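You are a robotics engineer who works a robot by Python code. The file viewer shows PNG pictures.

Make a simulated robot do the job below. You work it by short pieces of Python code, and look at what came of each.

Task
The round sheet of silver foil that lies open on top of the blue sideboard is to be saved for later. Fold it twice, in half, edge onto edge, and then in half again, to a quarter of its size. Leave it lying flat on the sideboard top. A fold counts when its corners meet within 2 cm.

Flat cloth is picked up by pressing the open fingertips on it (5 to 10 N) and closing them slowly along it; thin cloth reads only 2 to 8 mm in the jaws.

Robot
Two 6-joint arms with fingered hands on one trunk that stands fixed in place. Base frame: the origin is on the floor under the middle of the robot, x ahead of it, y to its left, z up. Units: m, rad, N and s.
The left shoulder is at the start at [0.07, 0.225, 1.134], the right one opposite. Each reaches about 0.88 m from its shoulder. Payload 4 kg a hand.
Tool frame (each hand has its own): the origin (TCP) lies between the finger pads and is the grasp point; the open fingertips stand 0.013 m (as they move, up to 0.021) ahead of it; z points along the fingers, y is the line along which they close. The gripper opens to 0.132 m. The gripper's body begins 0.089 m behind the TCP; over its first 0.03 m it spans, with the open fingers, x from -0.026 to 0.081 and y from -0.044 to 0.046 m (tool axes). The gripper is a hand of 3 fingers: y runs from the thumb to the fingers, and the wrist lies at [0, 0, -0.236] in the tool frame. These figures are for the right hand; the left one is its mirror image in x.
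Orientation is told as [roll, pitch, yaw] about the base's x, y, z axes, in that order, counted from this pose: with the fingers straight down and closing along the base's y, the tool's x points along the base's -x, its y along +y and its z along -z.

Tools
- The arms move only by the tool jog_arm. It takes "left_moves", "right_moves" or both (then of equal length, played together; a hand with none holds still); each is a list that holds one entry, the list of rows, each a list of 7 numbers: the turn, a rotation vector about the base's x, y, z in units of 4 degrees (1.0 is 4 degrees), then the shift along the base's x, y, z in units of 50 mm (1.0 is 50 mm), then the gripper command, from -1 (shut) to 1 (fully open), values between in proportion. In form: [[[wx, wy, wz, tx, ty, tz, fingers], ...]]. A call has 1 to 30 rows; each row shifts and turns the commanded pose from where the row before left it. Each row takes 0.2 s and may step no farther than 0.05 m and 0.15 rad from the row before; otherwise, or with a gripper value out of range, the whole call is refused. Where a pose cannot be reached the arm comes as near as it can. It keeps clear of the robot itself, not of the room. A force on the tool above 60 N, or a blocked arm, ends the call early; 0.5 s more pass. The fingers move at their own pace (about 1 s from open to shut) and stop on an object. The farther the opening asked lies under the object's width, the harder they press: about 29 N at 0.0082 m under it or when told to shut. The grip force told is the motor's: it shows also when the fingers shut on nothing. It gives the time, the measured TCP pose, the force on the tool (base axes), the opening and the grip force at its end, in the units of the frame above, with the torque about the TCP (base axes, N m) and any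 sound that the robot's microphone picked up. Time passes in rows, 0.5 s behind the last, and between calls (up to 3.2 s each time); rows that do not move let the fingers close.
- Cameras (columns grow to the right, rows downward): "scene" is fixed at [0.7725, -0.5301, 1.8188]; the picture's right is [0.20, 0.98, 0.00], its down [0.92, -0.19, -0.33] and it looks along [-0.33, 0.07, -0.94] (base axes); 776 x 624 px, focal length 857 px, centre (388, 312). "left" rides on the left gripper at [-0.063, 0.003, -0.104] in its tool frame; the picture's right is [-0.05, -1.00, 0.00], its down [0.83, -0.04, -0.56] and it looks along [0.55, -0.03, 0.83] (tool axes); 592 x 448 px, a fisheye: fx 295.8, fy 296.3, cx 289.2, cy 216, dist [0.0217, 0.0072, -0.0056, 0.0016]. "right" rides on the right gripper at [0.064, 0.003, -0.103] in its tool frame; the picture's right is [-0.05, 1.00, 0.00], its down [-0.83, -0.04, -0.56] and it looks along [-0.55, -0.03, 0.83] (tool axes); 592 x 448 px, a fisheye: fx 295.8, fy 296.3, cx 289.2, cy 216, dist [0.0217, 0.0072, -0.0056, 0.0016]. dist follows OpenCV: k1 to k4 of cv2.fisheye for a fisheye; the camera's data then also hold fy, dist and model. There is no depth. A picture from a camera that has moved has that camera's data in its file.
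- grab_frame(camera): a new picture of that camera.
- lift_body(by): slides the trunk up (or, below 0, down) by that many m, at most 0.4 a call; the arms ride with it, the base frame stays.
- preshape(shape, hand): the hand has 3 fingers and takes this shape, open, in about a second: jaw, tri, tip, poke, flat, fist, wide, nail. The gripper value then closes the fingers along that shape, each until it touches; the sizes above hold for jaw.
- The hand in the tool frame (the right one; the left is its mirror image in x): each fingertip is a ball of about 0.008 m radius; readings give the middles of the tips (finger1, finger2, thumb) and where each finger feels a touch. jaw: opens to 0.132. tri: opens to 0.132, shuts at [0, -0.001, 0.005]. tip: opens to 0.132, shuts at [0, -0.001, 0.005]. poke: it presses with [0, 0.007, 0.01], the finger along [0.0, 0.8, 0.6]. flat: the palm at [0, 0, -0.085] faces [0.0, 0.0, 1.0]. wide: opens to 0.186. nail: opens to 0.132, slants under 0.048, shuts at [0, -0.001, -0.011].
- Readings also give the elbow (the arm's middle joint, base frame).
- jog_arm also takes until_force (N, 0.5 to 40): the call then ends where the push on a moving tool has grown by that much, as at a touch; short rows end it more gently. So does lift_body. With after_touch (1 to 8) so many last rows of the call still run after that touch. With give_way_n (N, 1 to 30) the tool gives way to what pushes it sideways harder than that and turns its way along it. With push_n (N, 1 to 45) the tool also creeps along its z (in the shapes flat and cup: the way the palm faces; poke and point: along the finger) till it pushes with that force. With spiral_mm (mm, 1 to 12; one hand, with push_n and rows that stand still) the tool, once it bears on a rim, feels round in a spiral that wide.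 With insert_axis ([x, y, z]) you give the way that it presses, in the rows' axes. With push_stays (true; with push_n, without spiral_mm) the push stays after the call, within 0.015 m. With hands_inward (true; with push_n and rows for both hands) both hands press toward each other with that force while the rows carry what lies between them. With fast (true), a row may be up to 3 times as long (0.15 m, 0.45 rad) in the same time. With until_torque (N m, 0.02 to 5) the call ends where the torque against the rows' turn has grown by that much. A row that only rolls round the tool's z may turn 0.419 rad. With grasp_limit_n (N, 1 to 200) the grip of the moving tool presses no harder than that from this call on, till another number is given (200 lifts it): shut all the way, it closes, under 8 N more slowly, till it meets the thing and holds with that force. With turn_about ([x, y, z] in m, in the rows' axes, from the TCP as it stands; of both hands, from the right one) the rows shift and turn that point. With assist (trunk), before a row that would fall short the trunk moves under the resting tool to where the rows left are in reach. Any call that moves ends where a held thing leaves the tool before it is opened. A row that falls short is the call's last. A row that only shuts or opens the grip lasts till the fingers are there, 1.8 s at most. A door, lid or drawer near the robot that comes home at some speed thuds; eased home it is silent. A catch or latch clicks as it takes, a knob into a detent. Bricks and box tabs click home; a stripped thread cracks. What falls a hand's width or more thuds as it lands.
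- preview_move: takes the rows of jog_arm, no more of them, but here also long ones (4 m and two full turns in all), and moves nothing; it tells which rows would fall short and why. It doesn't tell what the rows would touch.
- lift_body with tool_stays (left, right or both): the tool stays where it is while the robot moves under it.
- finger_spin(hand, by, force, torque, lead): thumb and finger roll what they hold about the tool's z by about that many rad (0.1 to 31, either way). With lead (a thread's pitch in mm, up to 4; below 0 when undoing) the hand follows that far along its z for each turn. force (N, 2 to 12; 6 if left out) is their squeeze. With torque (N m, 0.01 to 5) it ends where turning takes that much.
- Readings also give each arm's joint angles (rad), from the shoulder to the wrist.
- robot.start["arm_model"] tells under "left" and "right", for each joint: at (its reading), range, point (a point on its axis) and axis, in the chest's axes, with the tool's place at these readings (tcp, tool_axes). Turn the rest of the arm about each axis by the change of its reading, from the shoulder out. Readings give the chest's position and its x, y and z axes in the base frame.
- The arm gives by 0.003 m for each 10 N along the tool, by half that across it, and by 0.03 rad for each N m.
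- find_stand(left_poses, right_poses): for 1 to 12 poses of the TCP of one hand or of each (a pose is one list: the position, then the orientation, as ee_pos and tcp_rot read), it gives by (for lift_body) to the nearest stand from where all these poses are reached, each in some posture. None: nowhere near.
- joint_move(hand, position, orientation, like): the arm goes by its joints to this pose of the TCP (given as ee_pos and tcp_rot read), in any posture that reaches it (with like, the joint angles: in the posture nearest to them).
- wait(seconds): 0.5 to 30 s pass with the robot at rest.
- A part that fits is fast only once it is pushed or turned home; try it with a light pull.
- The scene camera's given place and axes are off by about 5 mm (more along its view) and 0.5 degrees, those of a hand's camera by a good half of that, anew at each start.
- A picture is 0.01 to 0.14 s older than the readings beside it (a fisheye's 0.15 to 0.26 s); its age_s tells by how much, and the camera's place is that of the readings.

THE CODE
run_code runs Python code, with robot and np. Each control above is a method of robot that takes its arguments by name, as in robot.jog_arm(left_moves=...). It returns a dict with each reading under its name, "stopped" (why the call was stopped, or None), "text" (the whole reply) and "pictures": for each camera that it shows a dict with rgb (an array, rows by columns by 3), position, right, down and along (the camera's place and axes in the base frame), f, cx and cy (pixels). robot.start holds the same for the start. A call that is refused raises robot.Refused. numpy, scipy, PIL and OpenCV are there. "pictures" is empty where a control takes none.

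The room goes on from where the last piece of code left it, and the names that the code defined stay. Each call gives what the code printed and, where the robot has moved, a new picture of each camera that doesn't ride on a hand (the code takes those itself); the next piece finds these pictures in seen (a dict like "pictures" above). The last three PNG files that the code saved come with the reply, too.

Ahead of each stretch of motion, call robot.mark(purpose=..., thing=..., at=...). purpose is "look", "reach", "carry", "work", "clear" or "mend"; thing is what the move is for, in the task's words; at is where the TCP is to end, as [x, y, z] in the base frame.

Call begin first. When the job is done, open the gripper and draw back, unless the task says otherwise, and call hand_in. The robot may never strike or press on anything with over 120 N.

Request:
begin()

```text
The code runs in /workdir/runs/start0.
time: 0.0
left_ee_pos: [0.6598, 0.2252, 1.0303]
left_tcp_rot: [0.0, 0.0, 0.001]
left_wrist_force: [-0.8, 0.3, -0.4]
left_torque: [-0.02, -0.01, -0.01]
left_width: 0.1319
left_grasp_force: 0.0
left_shape: jaw
left_fingertips: [[-0.0114, 0.0746, 0.005], [0.012, 0.074, 0.0043], [0.0001, -0.0752, 0.0042]]
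left_joint angles: [2.342, 0.0, 0.0, 1.051, -0.002, -1.272, 1.573]
left_elbow: [0.3203, 0.2226, 1.3369]
right_ee_pos: [0.4273, -0.4688, 0.9228]
right_tcp_rot: [-0.012, 0.057, 0.007]
right_wrist_force: [0.0, 0.3, 0.2]
right_torque: [0.0, -0.02, -0.03]
right_width: 0.1321
right_grasp_force: 0.3
right_shape: jaw
right_fingertips: [[0.0118, 0.0734, 0.0041], [-0.0119, 0.0738, 0.005], [0.0001, -0.0753, 0.0036]]
right_joint angles: [3.0, 1.244, 0.0, 1.883, 1.84, 1.375, 1.869]
right_elbow: [0.1144, -0.5323, 1.2338]
trunk travel left (down, up): [-0.667, 0.173]
chest position: [0.0217, -0.0006, 1.1337]
chest axes: [[0.9998, -0.0001, -0.0191], [0.0001, 1.0, 0.0], [0.0191, 0.0, 0.9998]]
at 0 s; pictures: scene
```

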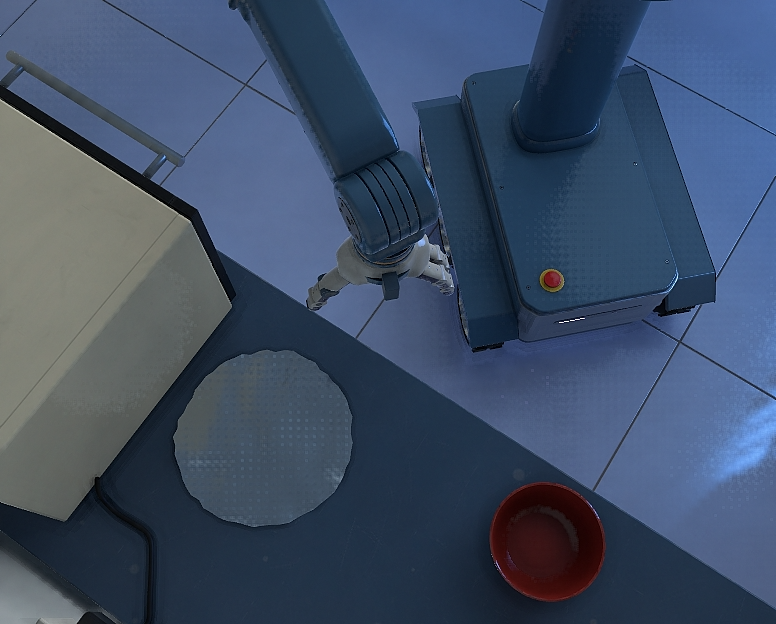

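```python
from PIL import Image
import cv2, json
print({k:v for k,v in robot.start.items() if k not in ('pictures','text')})
def camdata(p): return {k:(np.round(v,4).tolist() if not isinstance(v,(str,dict)) else v) for k,v in p.items() if k!='rgb'}
S0=robot.start['pictures']['scene']
print(camdata(S0))
P0={}
for c in ['left','right','scene']:
    r=robot.grab_frame(camera=c)
    P0[c]=r['pictures'][c]
    print(c,camdata(P0[c]))
    Image.fromarray(P0[c]['rgb']).resize((P0[c]['rgb'].shape[1]*2,P0[c]['rgb'].shape[0]*2),Image.LANCZOS).save(f'p0_{c}.png')
```

```text
{'stopped': None, 'time': 0.0, 'left_ee_pos': [0.6598, 0.2252, 1.0303], 'left_tcp_rot': [0.0, 0.0, 0.001], 'left_wrist_force': [-0.8, 0.3, -0.4], 'left_torque': [-0.02, -0.01, -0.01], 'left_width': 0.1319, 'left_grasp_force': 0.0, 'left_shape': 'jaw', 'left_fingertips': [[-0.0114, 0.0746, 0.005], [0.012, 0.074, 0.0043], [0.0001, -0.0752, 0.0042]], 'left_joint angles': [2.342, 0.0, 0.0, 1.051, -0.002, -1.272, 1.573], 'left_elbow': [0.3203, 0.2226, 1.3369], 'right_ee_pos': [0.4273, -0.4688, 0.9228], 'right_tcp_rot': [-0.012, 0.057, 0.007], 'right_wrist_force': [0.0, 0.3, 0.2], 'right_torque': [0.0, -0.02, -0.03], 'right_width': 0.1321, 'right_grasp_force': 0.3, 'right_shape': 'jaw', 'right_fingertips': [[0.0118, 0.0734, 0.0041], [-0.0119, 0.0738, 0.005], [0.0001, -0.0753, 0.0036]], 'right_joint angles': [3.0, 1.244, 0.0, 1.883, 1.84, 1.375, 1.869], 'right_elbow': [0.1144, -0.5323, 1.2338], 'trunk travel left (down, up)': [-0.667, 0.173], 'chest position': [0.0217, -0.0006, 1.1337], 'chest axes': [[0.9998, -0.0001, -0.0191], [0.0001, 1.0, 0.0], [0.0191, 0.0, 0.9998]], 'arm_model': {'left': {'at': [2.34258, 0.0, 0.0, 1.05086, -0.00105, -1.27235, 1.57202], 'range': [[-1.15192, 2.96706], [-0.40143, 2.56563], [0.0, 0.0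], [0.03491, 2.51327], [-2.86234, 2.86234], [-2.00713, 2.00713], [-3.00197, 3.00197]], 'point': [[0.0483, 0.155, 0.0014], [0.0483, 0.225, 0.0014], [0.1164, 0.225, 0.0702], [0.2965, 0.225, 0.2096], [0.4023, 0.225, 0.2125], [0.611, 0.225, 0.157], [0.6131, 0.2251, 0.102]], 'axis': [[0.0, -1.0, 0.0], [-0.711, 0.0, 0.7032], [0.0, 0.0, 0.0], [0.0, 1.0, -0.0001], [-0.9664, 0.0, 0.2571], [-0.0002, -1.0, -0.001], [-0.0384, -0.001, 0.9993]], 'slides': [False, False, False, False, False, False, False], 'tcp': [0.62, 0.2253, -0.0792], 'tool_axes': [[-0.9993, -0.001, -0.0384], [-0.001, 1.0, 0.001], [0.0384, 0.001, -0.9993]]}, 'right': {'at': [2.9997, 1.24425, 0.0, 1.88251, 1.83958, 1.37514, 1.86942], 'range': [[-1.15192, 2.96706], [-0.40143, 2.56563], [0.0, 0.0], [0.03491, 2.51327], [-2.86234, 2.86234], [-2.00713, 2.00713], [-3.00197, 3.00197]], 'point': [[0.0483, -0.155, 0.0014], [0.0483, -0.225, 0.0014], [0.0521, -0.3166, 0.0322], [0.0908, -0.5305, 0.1004], [0.1957, -0.528, 0.0866], [0.3971, -0.4653, 0.0404], [0.3961, -0.466, -0.0146]], 'axis': [[0.0, -1.0, 0.0], [0.9925, 0.0, -0.1225], [0.0, 0.0, 0.0], [0.116, 0.3209, 0.94], [0.9326, 0.2904, -0.2142], [-0.2987, 0.9543, -0.0063], [-0.0174, -0.0121, -0.9998]], 'slides': [False, False, False, False, False, False, False], 'tcp': [0.3929, -0.4682, -0.1959], 'tool_axes': [[-0.9998, -0.0045, 0.0174], [-0.0047, 0.9999, -0.012], [-0.0174, -0.0121, -0.9998]]}}}
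{'position': [0.7725, -0.5301, 1.8188], 'right': [0.2011, 0.9796, 0.0], 'down': [0.9232, -0.1895, -0.3344], 'along': [-0.3276, 0.0672, -0.9424], 'f': 857.2, 'cx': 388.0, 'cy': 312.0, 'age_s': 0.116}
left {'position': [0.7219, 0.2282, 1.1341], 'right': [0.0527, -0.9986, -0.0008], 'down': [-0.8316, -0.0444, 0.5537], 'along': [-0.5529, -0.0284, -0.8328], 'f': 295.8, 'cx': 289.2, 'cy': 216.0, 'fy': 296.3, 'dist': [0.0217, 0.0072, -0.0056, 0.0016], 'model': 'fisheye', 'age_s': 0.161}
right {'position': [0.3714, -0.4637, 1.0285], 'right': [0.0485, 0.9987, -0.0143], 'down': [0.8598, -0.0345, 0.5096], 'along': [0.5084, -0.0369, -0.8603], 'f': 295.8, 'cx': 289.2, 'cy': 216.0, 'fy': 296.3, 'dist': [0.0217, 0.0072, -0.0056, 0.0016], 'model': 'fisheye', 'age_s': 0.232}
scene {'position': [0.7725, -0.5301, 1.8188], 'right': [0.2011, 0.9796, 0.0], 'down': [0.9232, -0.1895, -0.3344], 'along': [-0.3276, 0.0672, -0.9424], 'f': 857.2, 'cx': 388.0, 'cy': 312.0, 'age_s': 0.116}
at 0 s; pictures: p0_left.png, p0_right.png, p0_scene.png
```

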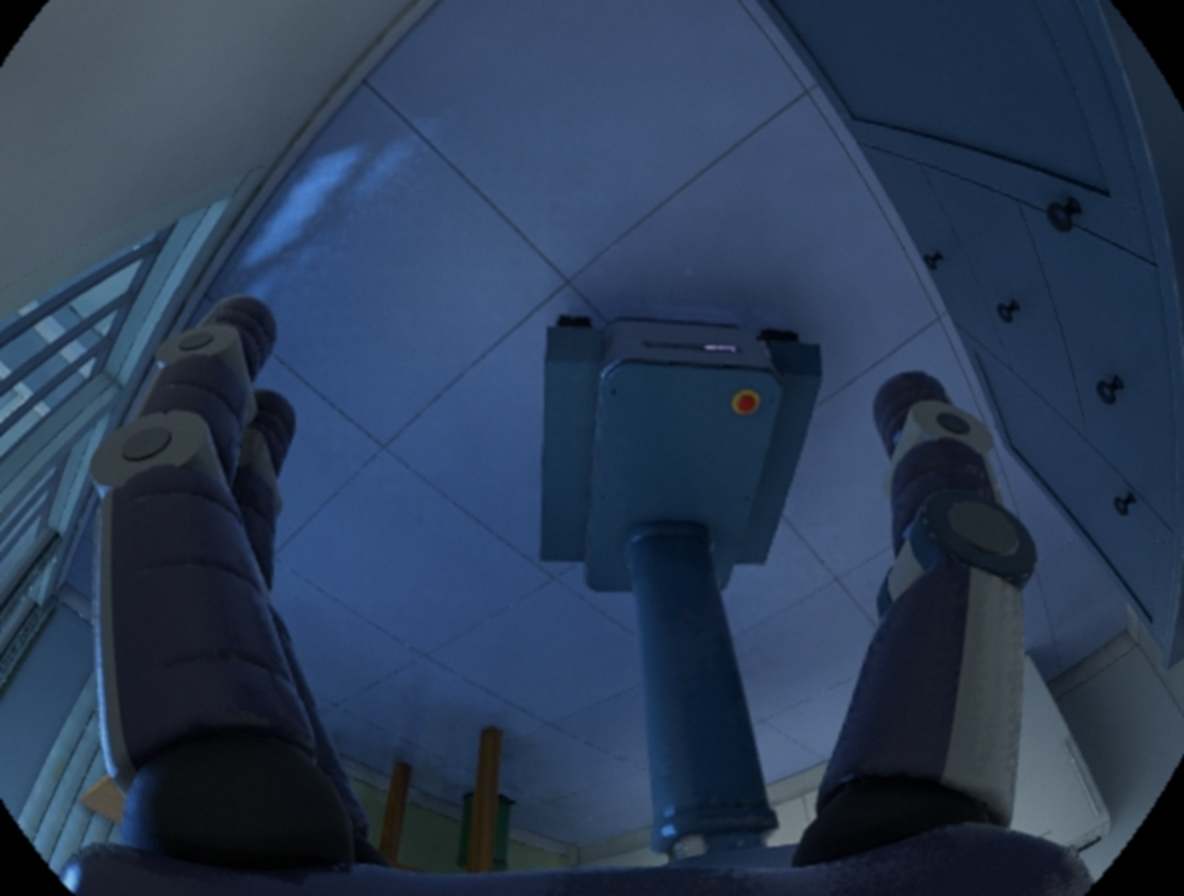

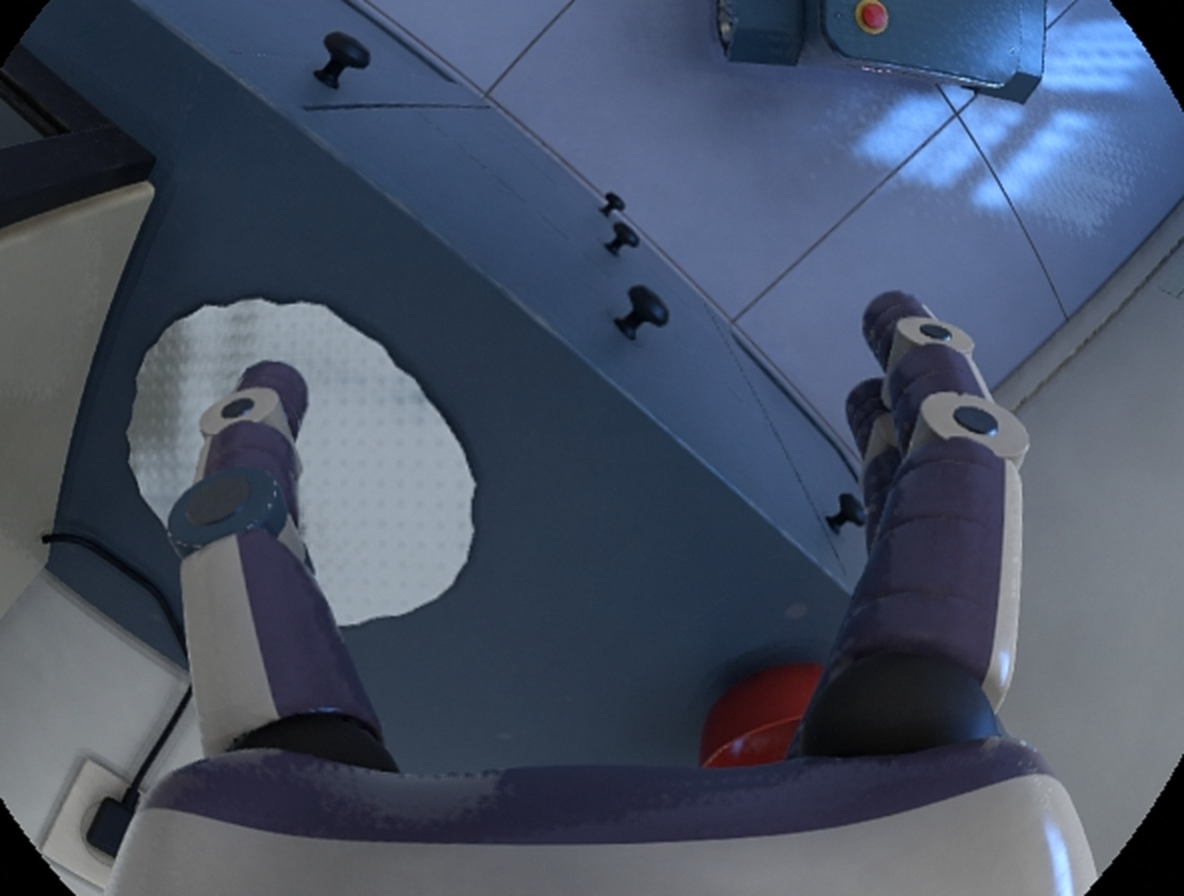

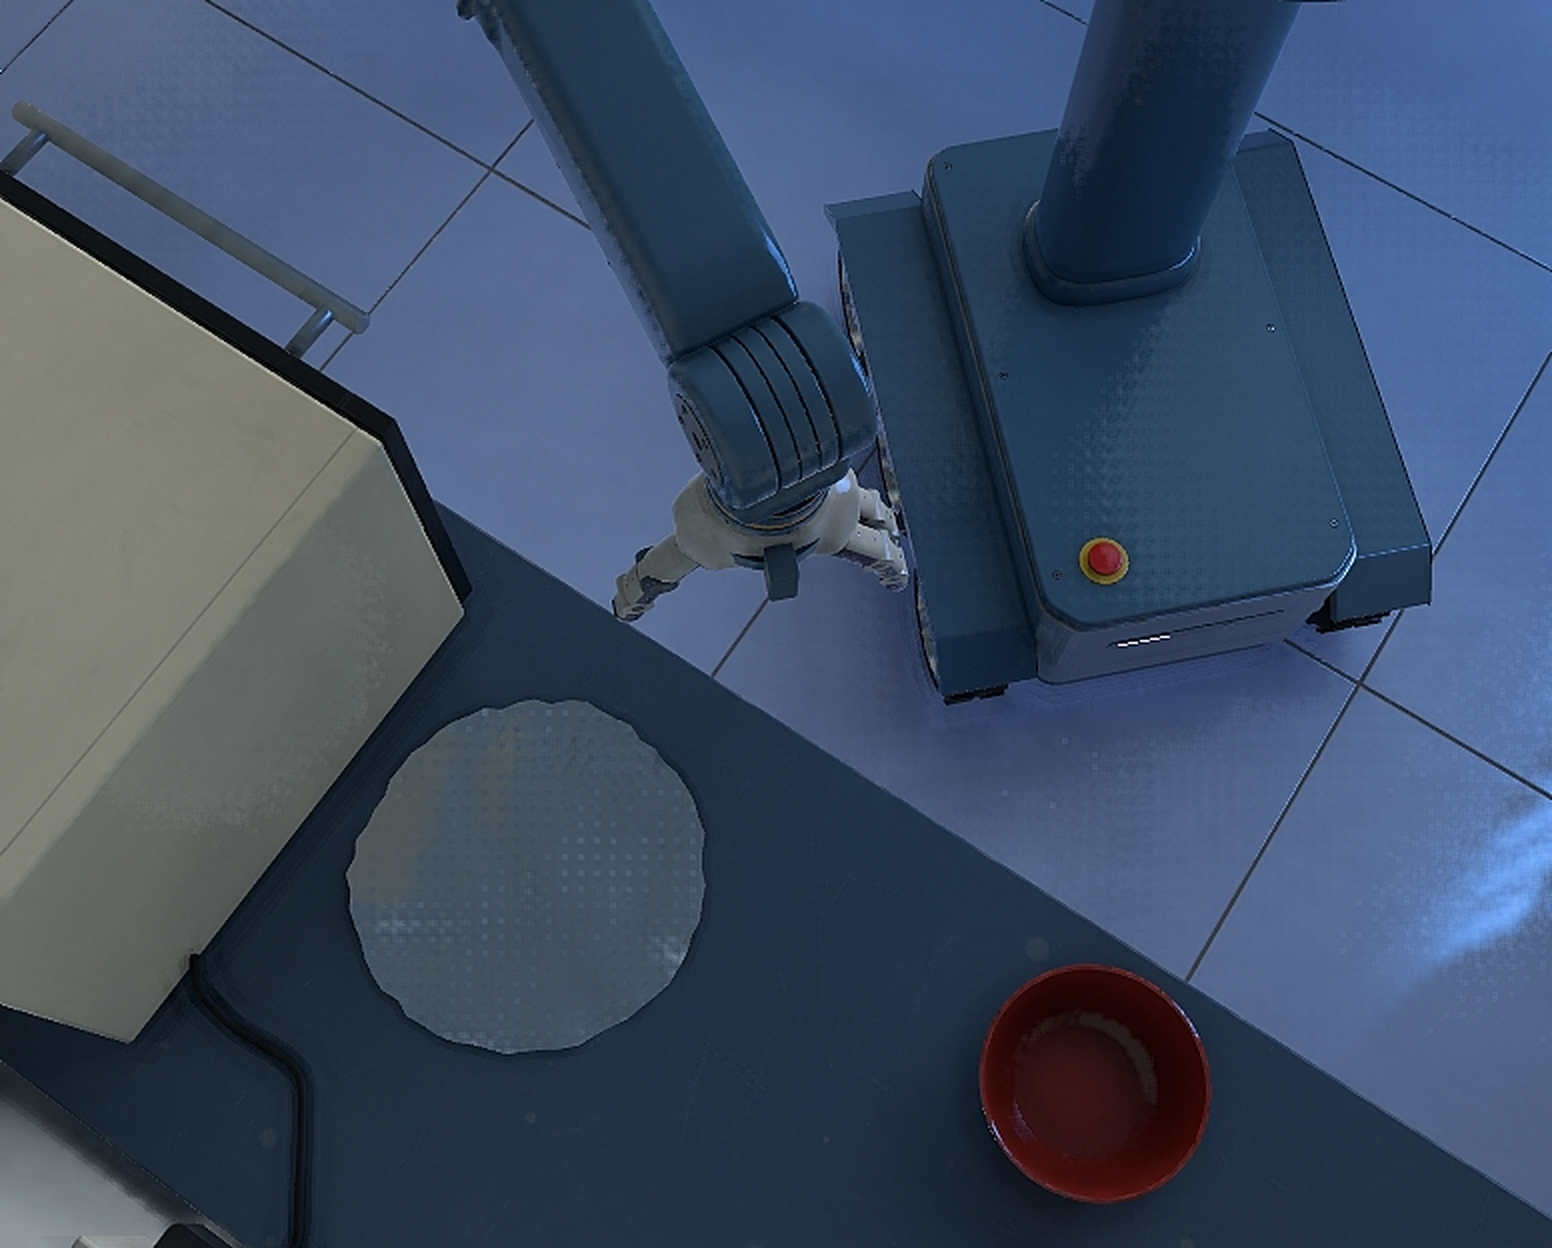

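```python
from scipy.optimize import least_squares
from scipy.spatial.transform import Rotation as Rot
def ray(p,uv):
    uv=np.atleast_2d(np.array(uv,float))
    if p.get('model')=='fisheye':
        K=np.array([[p['f'],0,p['cx']],[0,p['fy'],p['cy']],[0,0,1]])
        xd=(uv[:,0]-p['cx'])/p['f']; yd=(uv[:,1]-p['cy'])/p['fy']
        td=np.hypot(xd,yd); th=td.copy(); k=p['dist']
        for _ in range(20):
            th=td/(1+k[0]*th**2+k[1]*th**4+k[2]*th**6+k[3]*th**8)
        s=np.sin(th)/np.maximum(td,1e-9)
        d=np.stack([xd*s,yd*s,np.cos(th)],1)
    else:
        d=np.stack([(uv[:,0]-p['cx'])/p['f'],(uv[:,1]-p['cy'])/p['f'],np.ones(len(uv))],1)
    M=np.array([p['right'],p['down'],p['along']])
    d=d@M
    return d/np.linalg.norm(d,axis=1,keepdims=True)
def onz(p,uv,z):
    d=ray(p,uv); o=np.array(p['position'])
    t=(z-o[2])/d[:,2]
    return o+d*t[:,None]
def proj(p,X):
    X=np.atleast_2d(np.array(X,float))
    M=np.array([p['right'],p['down'],p['along']])
    c=(X-np.array(p['position']))@M.T
    if p.get('model')=='fisheye':
        r=np.hypot(c[:,0],c[:,1]); th=np.arctan2(r,c[:,2]); k=p['dist']
        td=th*(1+k[0]*th**2+k[1]*th**4+k[2]*th**6+k[3]*th**8)
        return np.stack([p['cx']+p['f']*td*c[:,0]/np.maximum(r,1e-9),p['cy']+p['fy']*td*c[:,1]/np.maximum(r,1e-9)],1)
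    return np.stack([p['cx']+p['f']*c[:,0]/c[:,2],p['cy']+p['f']*c[:,1]/c[:,2]],1)
def tri(ps,uvs):
    A=np.zeros((3,3));b=np.zeros(3)
    for p,uv in zip(ps,uvs):
        d=ray(p,uv)[0];o=np.array(p['position'])
        M=np.eye(3)-np.outer(d,d);A+=M;b+=M@o
    X=np.linalg.solve(A,b)
    return X,[np.round(proj(p,X)[0]-np.array(uv),1) for p,uv in zip(ps,uvs)]
sc=P0['scene'];rc=P0['right']
print('spot',tri([sc,rc],[(1037/2,947/2),(795/2,610/2)]))
print('cord',tri([sc,rc],[(194/2,957/2),(45/2,538/2)]))
print('corner',tri([sc,rc],[(463/2,608/2),(152/2,185/2)]))
print('corner back',tri([sc,rc],[(132/2,1041/2),(47/2,566/2)]))
print('estop',tri([sc,rc],[(1104/2,556/2),(874/2,15/2)]))
g=sc['rgb'].astype(float)
m=(g[...,0]>52)&(g[...,1]>65)
m=m.astype(np.uint8)
mask=np.zeros_like(m);cv2.circle(mask,(263,438),100,1,-1)
m=cv2.morphologyEx(m*mask,cv2.MORPH_OPEN,np.ones((3,3),np.uint8))
cs,_=cv2.findContours(m,cv2.RETR_EXTERNAL,cv2.CHAIN_APPROX_NONE)
cS=max(cs,key=cv2.contourArea)[:,0,:]
g=rc['rgb'].astype(float)
m2=((g[...,0]>90)&(g[...,1]>100)).astype(np.uint8)
mask=np.zeros_like(m2);cv2.circle(mask,(150,230),100,1,-1)
cs,_=cv2.findContours(m2*mask,cv2.RETR_EXTERNAL,cv2.CHAIN_APPROX_NONE)
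cR=max(cs,key=cv2.contourArea)[:,0,:]
sel=~((cR[:,0]>80)&(cR[:,0]<175)&(cR[:,1]>175))
cR=cR[sel]
def circ(P):
    f=lambda q:np.hypot(P[:,0]-q[0],P[:,1]-q[1])-q[2]
    r=least_squares(f,[P[:,0].mean(),P[:,1].mean(),.1],loss='soft_l1',f_scale=.002);return np.round(r.x,4),round(np.std(r.fun),4)
for z in np.arange(0.68,0.86,0.02):
    print(round(z,2),circ(onz(sc,cS,z)),circ(onz(rc,cR,z)))
im=sc['rgb'].copy()
for u,v in cS: im[v,u]=(255,0,0)
Image.fromarray(im[320:560,140:400]).resize((1040,960),Image.LANCZOS).save('a.png')
im=rc['rgb'].copy()
for u,v in cR: im[v,u]=(255,0,0)
Image.fromarray(im[120:340,40:280]).resize((960,880),Image.LANCZOS).save('b.png')
```

```text
spot (array([ 0.64653694, -0.34538976,  0.78890775]), [array([-0.3,  0.1]), array([ 0.3, -0. ])])
cord (array([ 0.55883144, -0.82826485,  0.82465084]), [array([-0.,  0.]), array([-0.,  0.])])
corner (array([ 0.3719116 , -0.64810841,  0.80964619]), [array([-0.,  0.]), array([-0.1, -0.1])])
corner back (array([ 0.59741023, -0.87058378,  0.81293106]), [array([0.2, 0.2]), array([-0.3, -0.1])])
estop (array([ 0.22496487, -0.08948502,  0.25718601]), [array([-0. , -0.1]), array([-0., -0.])])
0.68 (array([ 0.5153, -0.6471,  0.1182]), np.float64(0.0018)) (array([ 0.6201, -0.7156,  0.1558]), np.float64(0.0059))
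0.7 (array([ 0.5198, -0.6451,  0.1161]), np.float64(0.0017)) (array([ 0.6058, -0.7011,  0.1469]), np.float64(0.0056))
0.72 (array([ 0.5243, -0.643 ,  0.114 ]), np.float64(0.0017)) (array([ 0.5916, -0.6867,  0.1379]), np.float64(0.0052))
0.74 (array([ 0.5288, -0.641 ,  0.112 ]), np.float64(0.0017)) (array([ 0.5773, -0.6722,  0.129 ]), np.float64(0.0049))
0.76 (array([ 0.5333, -0.6389,  0.1099]), np.float64(0.0016)) (array([ 0.563 , -0.6577,  0.12  ]), np.float64(0.0045))
0.78 (array([ 0.5379, -0.6369,  0.1078]), np.float64(0.0016)) (array([ 0.5488, -0.6433,  0.1111]), np.float64(0.0042))
0.8 (array([ 0.5424, -0.6348,  0.1057]), np.float64(0.0016)) (array([ 0.5345, -0.6288,  0.1021]), np.float64(0.0039))
0.82 (array([ 0.5469, -0.6328,  0.1036]), np.float64(0.0015)) (array([ 0.5202, -0.6143,  0.0932]), np.float64(0.0035))
0.84 (array([ 0.5514, -0.6307,  0.1016]), np.float64(0.0015)) (array([ 0.5059, -0.5999,  0.0842]), np.float64(0.0032))
at 0 s; pictures: a.png, b.png
```

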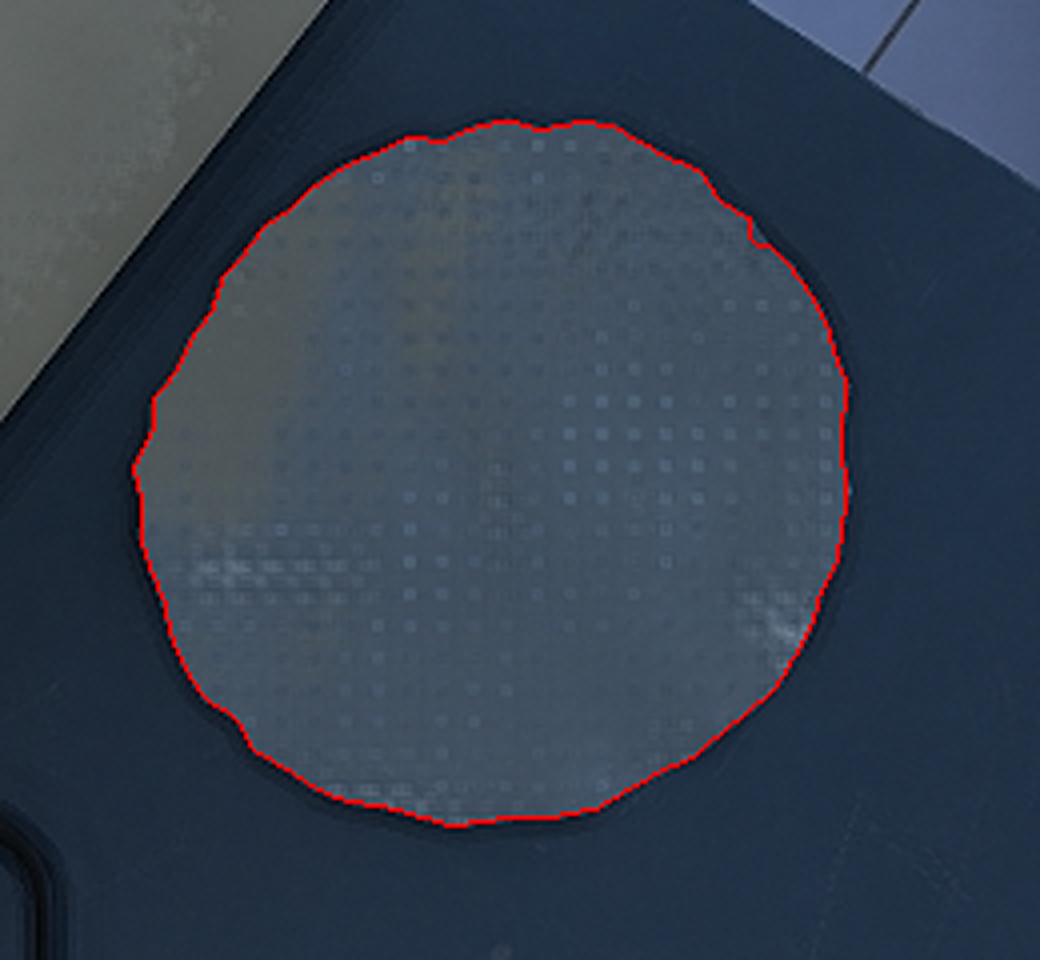

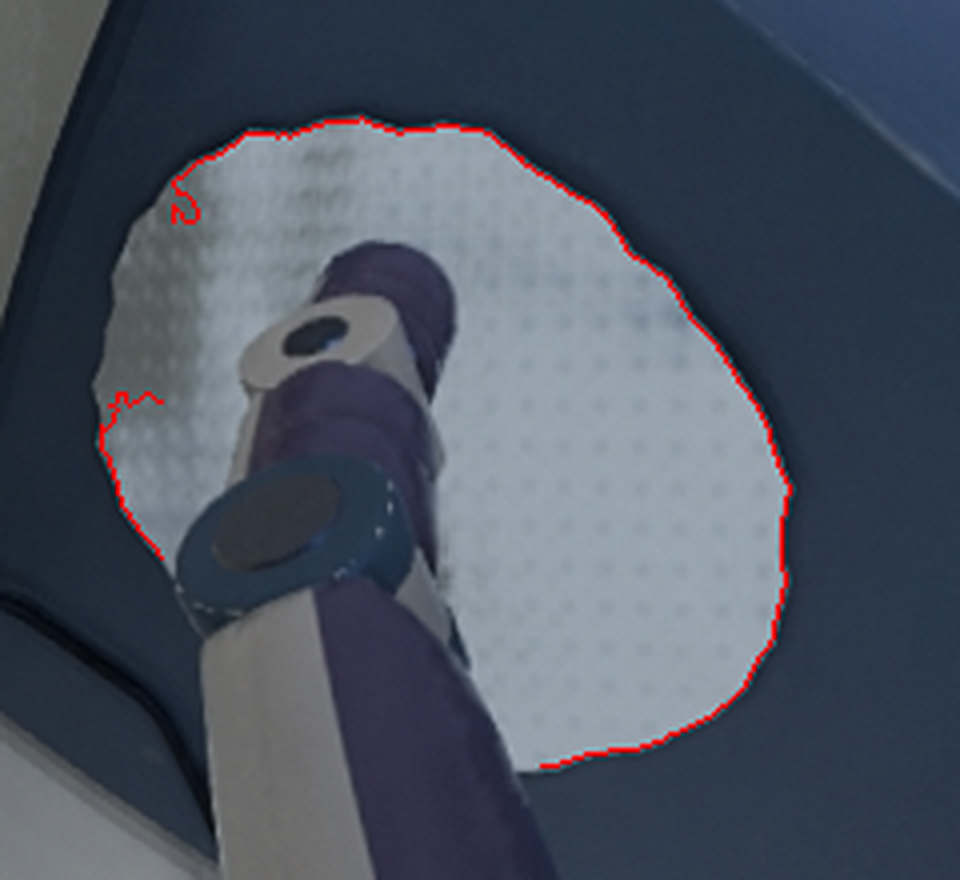

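```python
ZT=0.79
print('front edge',onz(sc,[(435/2,500/2),(712/2,676/2),(1187/2,980/2),(1552/2,1218/2)],ZT))
print('back edge',onz(sc,[(0,1060/2),(240/2,1247/2)],ZT))
fe=onz(sc,[(435/2,500/2),(1552/2,1218/2)],ZT)
U=fe[1]-fe[0];U/=np.linalg.norm(U);V=np.array([U[1],-U[0],0]);print(U,V)
Pc=onz(sc,cS,ZT+0.002);cc,_=circ(Pc);C=np.array([cc[0],cc[1],ZT]);R=cc[2];print(C,R)
def uv(X): X=np.atleast_2d(X)-C; return np.round(np.stack([X@U,X@V,X[:,2]],1),4)
def W(u,v,h=0): return C+u*U+v*V+np.array([0,0,h])
print('front',uv(fe),'oven',uv(np.array([[0.3719,-0.6481,.8096],[0.5974,-0.8706,.8129]])))
for z in [0.98,1.0,1.02,1.04,1.06]: print(z,uv(onz(sc,[(383/2,443/2),(0,895/2)],z)))
print('shoulder',uv(np.array([0.07,-0.225,1.134])),uv(np.array([0.07,0.225,1.134])))
print('bowl',uv(onz(sc,[(1095/2,1083/2),(980/2,1083/2)],ZT+0.07)))
def plan(p,h=0.002,ur=(-0.2,0.3),vr=(-0.25,0.25),s=2000,gain=1.8,grid=True):
    us=np.arange(ur[0],ur[1],1/s);vs=np.arange(vr[0],vr[1],1/s)
    UU,VV=np.meshgrid(us,vs)
    X=C+UU.reshape(-1,1)*U+VV.reshape(-1,1)*V+np.array([0,0,h])
    q=proj(p,X).astype(np.float32)
    im=cv2.remap(np.clip(p['rgb'].astype(np.float32)*gain,0,255),q[:,0].reshape(UU.shape),q[:,1].reshape(UU.shape),cv2.INTER_CUBIC)
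    im=np.clip(im,0,255).astype(np.uint8)
    if grid:
        for a in np.arange(-0.5,0.5,0.05):
            for b in np.arange(-0.5,0.5,0.05):
                cv2.drawMarker(im,(int(round((a-ur[0])*s)),int(round((b-vr[0])*s))),(255,255,0) if abs(a)+abs(b)>1e-6 else (255,0,0),cv2.MARKER_CROSS,7,1)
    return im
Image.fromarray(plan(sc)).save('a.png')
Image.fromarray(plan(rc,gain=1.2)).save('b.png')
q=uv(Pc);th=np.degrees(np.arctan2(q[:,1],q[:,0]));rr=np.hypot(q[:,0],q[:,1])
im=np.full((400,1440,3),255,np.uint8)
for t,r in zip(th,rr): cv2.circle(im,(int((t+180)*4),int(200-(r-R)*30000)),2,(0,0,0),-1)
for t in range(-180,180,30): cv2.line(im,((t+180)*4,0),((t+180)*4,400),(200,200,200))
Image.fromarray(im).save('c.png')
```

```text
front edge [[ 0.28581234 -0.65776203  0.79      ]
 [ 0.44080886 -0.50322504  0.79      ]
 [ 0.68334579 -0.26300339  0.79      ]
 [ 0.85347382 -0.09754189  0.79      ]]
back edge [[ 0.58841695 -0.95505602  0.79      ]
 [ 0.71932594 -0.82786636  0.79      ]]
[0.71175651 0.70242627 0.        ] [ 0.70242627 -0.71175651  0.        ]
[ 0.5406 -0.6356  0.79  ] 0.1066
front [[-0.1969 -0.1632  0.    ]
 [ 0.6006 -0.1632  0.    ]] oven [[-0.1289 -0.1096  0.0196]
 [-0.1246  0.2072  0.0229]]
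0.98 [[-0.1602 -0.1278  0.19  ]
 [-0.1649  0.17    0.19  ]]
1.0 [[-0.1506 -0.1227  0.21  ]
 [-0.1552  0.168   0.21  ]]
1.02 [[-0.1411 -0.1176  0.23  ]
 [-0.1456  0.1661  0.23  ]]
1.04 [[-0.1316 -0.1124  0.25  ]
 [-0.136   0.1641  0.25  ]]
1.06 [[-0.1221 -0.1073  0.27  ]
 [-0.1263  0.1622  0.27  ]]
shoulder [[-0.0465 -0.6228  0.344 ]] [[ 0.2696 -0.9431  0.344 ]]
bowl [[ 0.3404 -0.0717  0.07  ]
 [ 0.2886 -0.037   0.07  ]]
at 0 s; pictures: a.png, b.png, c.png
```

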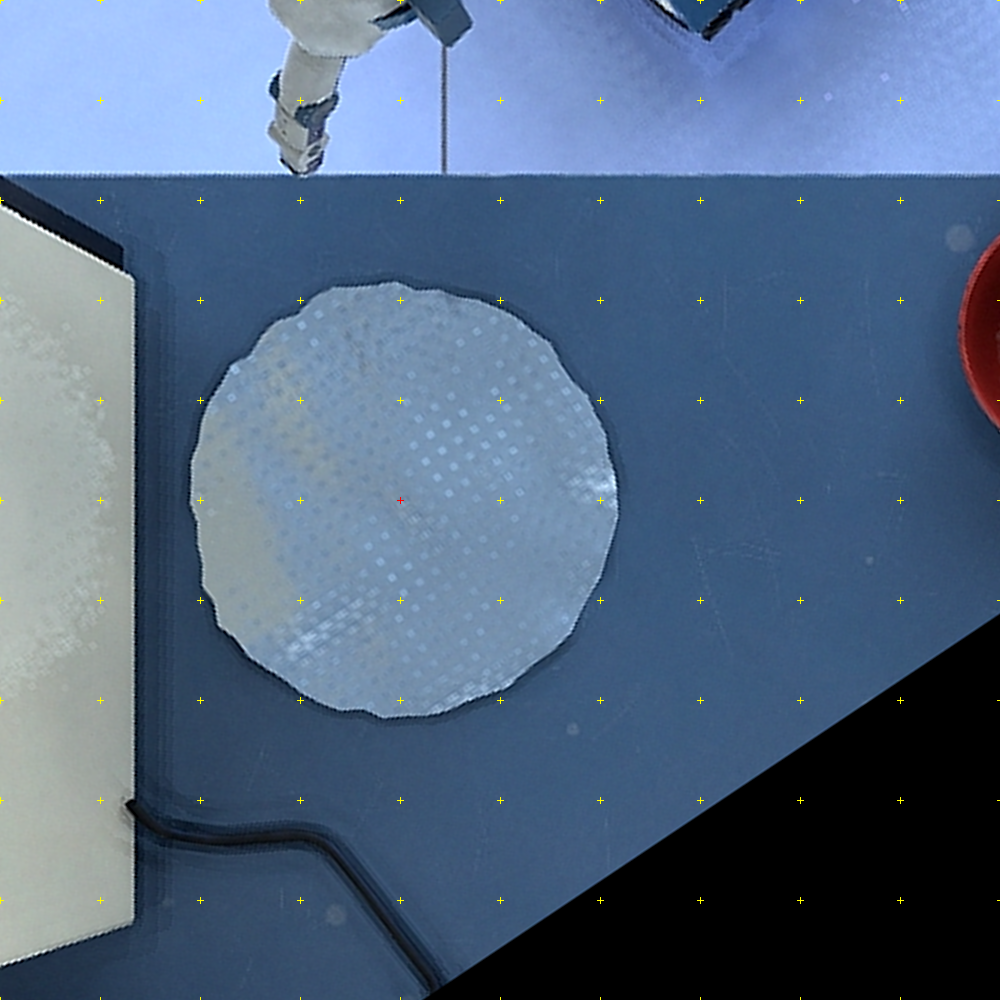

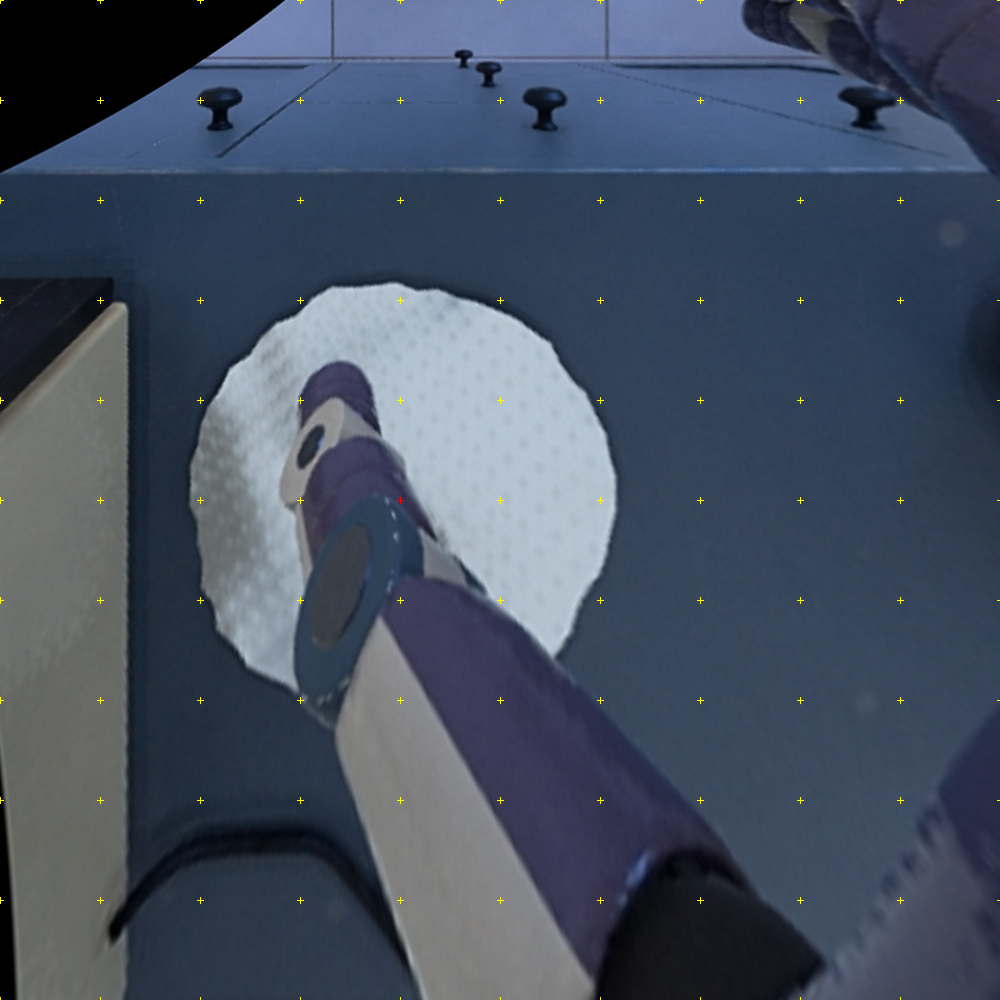

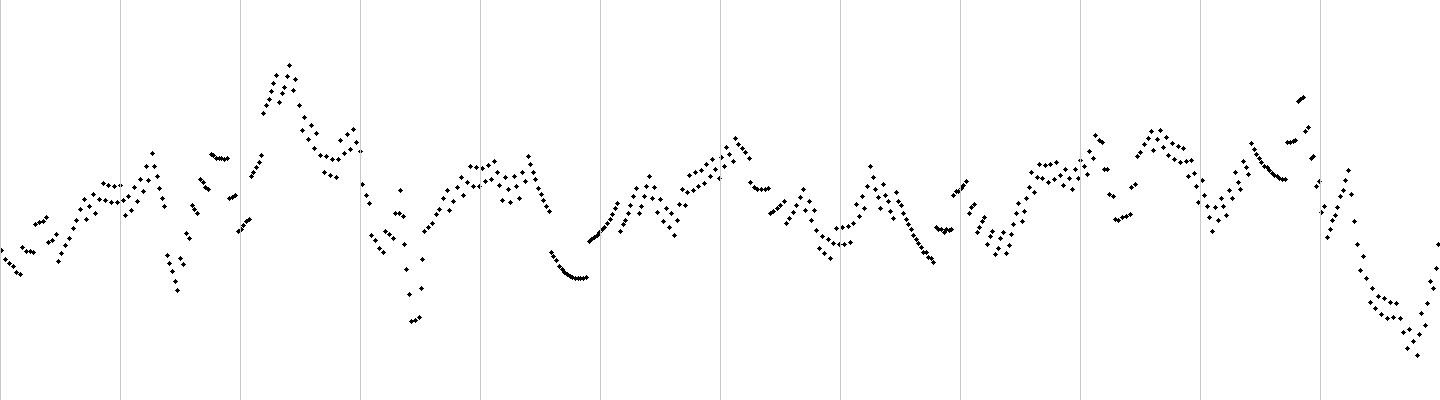

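```python
AM=robot.start['arm_model']['right']
R0=np.array([[-1,0,0],[0,1,0],[0,0,-1.]])  # columns: tool axes at zero orientation
def rpy2R(rpy): return Rot.from_euler('xyz',rpy).as_matrix()@R0
def R2rpy(Rm): return Rot.from_matrix(Rm@R0.T).as_euler('xyz')
def fk(q,chest_p,chest_ax):
    T=np.eye(4);pts=[]
    for i in range(7):
        a=np.array(AM['axis'][i]);p=np.array(AM['point'][i])
        pts.append((T@np.r_[p,1])[:3])
        if np.linalg.norm(a)<.5: continue
        Rm=Rot.from_rotvec(a/np.linalg.norm(a)*(q[i]-AM['at'][i])).as_matrix()
        Ti=np.eye(4);Ti[:3,:3]=Rm;Ti[:3,3]=p-Rm@p;T=T@Ti
    tcp=(T@np.r_[AM['tcp'],1])[:3];Rt=T[:3,:3]@np.array(AM['tool_axes']).T
    A=np.array(chest_ax).T
    return A@tcp+chest_p,A@Rt,[A@p+chest_p for p in pts]
st=robot.start
p,Rm,pts=fk(st['right_joint angles'],np.array(st['chest position']),st['chest axes'])
print(p,st['right_ee_pos']);print(np.round(Rm,3));print(np.round(rpy2R(st['right_tcp_rot']),3));print(np.round(pts,3))
print('wrist->tcp',np.linalg.norm(pts[5]-p), np.linalg.norm(pts[3]-pts[1]),np.linalg.norm(pts[5]-pts[3]))
q=list(st['right_joint angles']);
for e in [0.035,0.2,0.4,0.6]:
    q[3]=e;_,_,pp=fk(q,np.array(st['chest position']),st['chest axes']);print(e,np.linalg.norm(pp[5]-pp[1]))
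Z=np.array([0,0,1.])
def Rtool(z,y):
    z=np.array(z,float);z/=np.linalg.norm(z);y=np.array(y,float);y=y-z*(y@z);y/=np.linalg.norm(y);return np.stack([np.cross(y,z),y,z],1)
for v in [-0.04,-0.02,0,0.02,0.04,0.06,0.09]:
    out=[]
    for t in [0,5,10,15,20,25,30,40]:
        zz=-Z*np.cos(np.radians(t))+V*np.sin(np.radians(t))
        r=robot.find_stand(right_poses=[list(W(0,v,0.013))+list(R2rpy(Rtool(zz,U)))])
        out.append((t,r.get('by')))
    print(v,out)
print(r)
```

```text
[ 0.41072894 -0.46861895  0.9304533 ] [0.4273, -0.4688, 0.9228]
[[-0.999 -0.006 -0.036]
 [-0.005  1.    -0.012]
 [ 0.036 -0.012 -0.999]]
[[-0.998 -0.008 -0.057]
 [-0.007  1.    -0.012]
 [ 0.057 -0.012 -0.998]]
[[ 0.07  -0.156  1.134]
 [ 0.07  -0.226  1.134]
 [ 0.074 -0.317  1.165]
 [ 0.114 -0.531  1.232]
 [ 0.219 -0.529  1.217]
 [ 0.419 -0.466  1.167]
 [ 0.417 -0.466  1.112]]
wrist->tcp 0.23635096623967264 0.3239397741744638 0.31885308968454446
0.035 0.640940318684498
0.2 0.6427840184683765
0.4 0.6391580006594254
0.6 0.6291459686051676
-0.04 [(0, -0.1), (5, -0.1), (10, -0.1), (15, -0.1), (20, 0.0), (25, 0.0), (30, 0.0), (40, 0.0)]
-0.02 [(0, -0.1), (5, -0.1), (10, -0.1), (15, -0.1), (20, -0.1), (25, 0.0), (30, 0.0), (40, 0.0)]
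0 [(0, None), (5, -0.1), (10, -0.1), (15, -0.1), (20, -0.1), (25, -0.1), (30, -0.1), (40, 0.0)]
0.02 [(0, None), (5, None), (10, -0.1), (15, -0.1), (20, -0.1), (25, -0.1), (30, -0.1), (40, 0.0)]
0.04 [(0, None), (5, None), (10, None), (15, -0.1), (20, -0.1), (25, -0.1), (30, -0.1), (40, -0.1)]
0.06 [(0, None), (5, None), (10, None), (15, None), (20, -0.1), (25, -0.1), (30, -0.1), (40, -0.1)]
0.09 [(0, None), (5, None), (10, None), (15, None), (20, None), (25, None), (30, -0.1), (40, -0.1)]
{'stopped': None, 'text': 'by: -0.1', 'by': -0.1, 'pictures': {}}
at 0 s; pictures: scene
```

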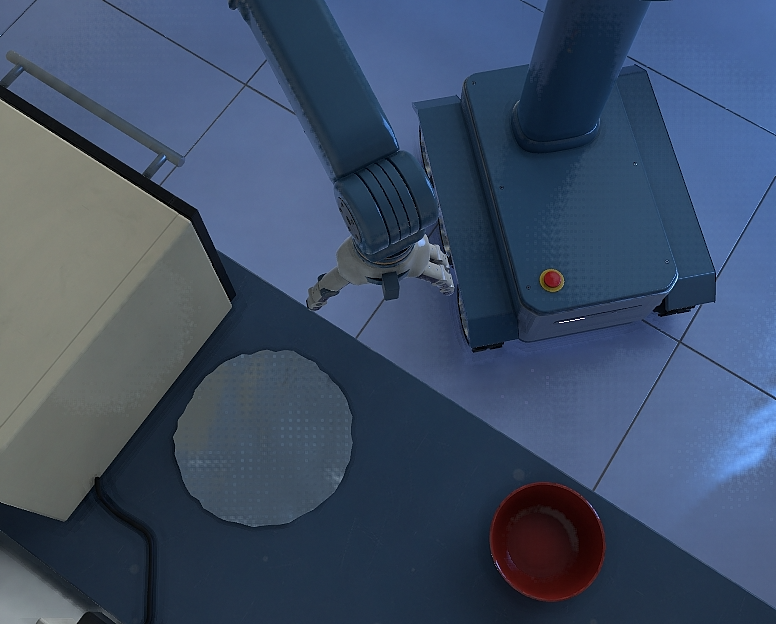

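```python
import time
def strip_sim(paths,Lg,mu,ky,T=4.0,N=17,dt=2e-4,tab=1):
    # paths: function t-> (pos[B,2], ang[B]); chain held at node 0; x positive toward the far rim
    B=len(Lg);L=0.213;a=L/(N-1);s=np.arange(N)*a
    w=2*np.sqrt(np.maximum(0.1066**2-(s-L/2)**2,0.025**2));m=(w*a)[None,:,None]
    X=np.zeros((B,N,2));X[:,:,0]=s;Vv=np.zeros_like(X);th0=np.zeros((B,N-2))
    kb=(Lg**3*9.81)[:,None]*w[None,1:-1]/a
    ks=0.25*m.min()/dt**2;hist=[]
    n=int(T/dt)
    for i in range(n):
        E=X[:,1:]-X[:,:-1];l=np.linalg.norm(E,axis=2,keepdims=True);t=E/l;nn=np.stack([-t[...,1],t[...,0]],-1)/l
        F=np.zeros_like(X);f=ks*(l-a)*t;F[:,:-1]+=f;F[:,1:]-=f
        th=np.arctan2(t[:,:-1,0]*t[:,1:,1]-t[:,:-1,1]*t[:,1:,0],(t[:,:-1]*t[:,1:]).sum(-1))
        e=np.clip(th-th0,-ky[:,None]*a,ky[:,None]*a);th0=th-e;M=(kb*e)[...,None]
        F[:,2:]-=M*nn[:,1:];F[:,1:-1]+=M*(nn[:,1:]+nn[:,:-1]);F[:,:-2]-=M*nn[:,:-1]
        Vv+=dt*(F/m+np.array([0,-9.81]));Vv*=1-dt*15
        pen=np.maximum(-(X[...,1]/dt+Vv[...,1]),0);Vv[...,1]+=pen
        Vv[...,0]-=np.clip(Vv[...,0],-mu[:,None]*pen,mu[:,None]*pen)
        X+=dt*Vv
        p,an=paths(min(1,i/n*1.1))
        X[:,0]=p;X[:,1]=p+a*np.stack([np.cos(an),-np.sin(an)],1);Vv[:,:2]=0
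        if i%(n//8)==0 or i==n-1: hist.append(X.copy())
    return hist
cases=[(Lg,mu,ky,A) for Lg,ky in [(0.02,30),(0.03,30),(0.04,30),(0.03,10),(0.05,15)] for mu in [0.4,0.9] for A in [70,90,120,160]]
arr=np.array(cases)
def paths(f):
    ph=np.pi*f;B=len(arr)
    p=np.array([0.1066-0.1066*np.cos(ph),0.085*np.sin(ph)+0.025*f])
    return np.tile(p,(B,1)),np.radians(arr[:,3])*min(1,f*1.15)
t0=time.time();h=strip_sim(paths,arr[:,0],arr[:,1],arr[:,2]);print(time.time()-t0)
def draw(h,cases,nc=4):
    nr=len(cases)//nc;im=np.full((nr*130,nc*400,3),255,np.uint8)
    for k,c in enumerate(cases):
        ox=(k%nc)*400+10;oy=(k//nc)*130+125
        for j,X in enumerate(h):
            P=np.stack([ox+X[k,:,0]*900,oy-X[k,:,1]*900],1).astype(np.int32)
            cv2.polylines(im,[P],False,(255,0,0) if j==len(h)-1 else (170,170,170),2 if j==len(h)-1 else 1)
        cv2.putText(im,str(c),(ox+190,oy-100),0,0.45,(0,0,0))
    return im
Image.fromarray(draw(h,cases)).save('a.png')
```

```text
4.27547812461853
at 0 s; pictures: a.png
```

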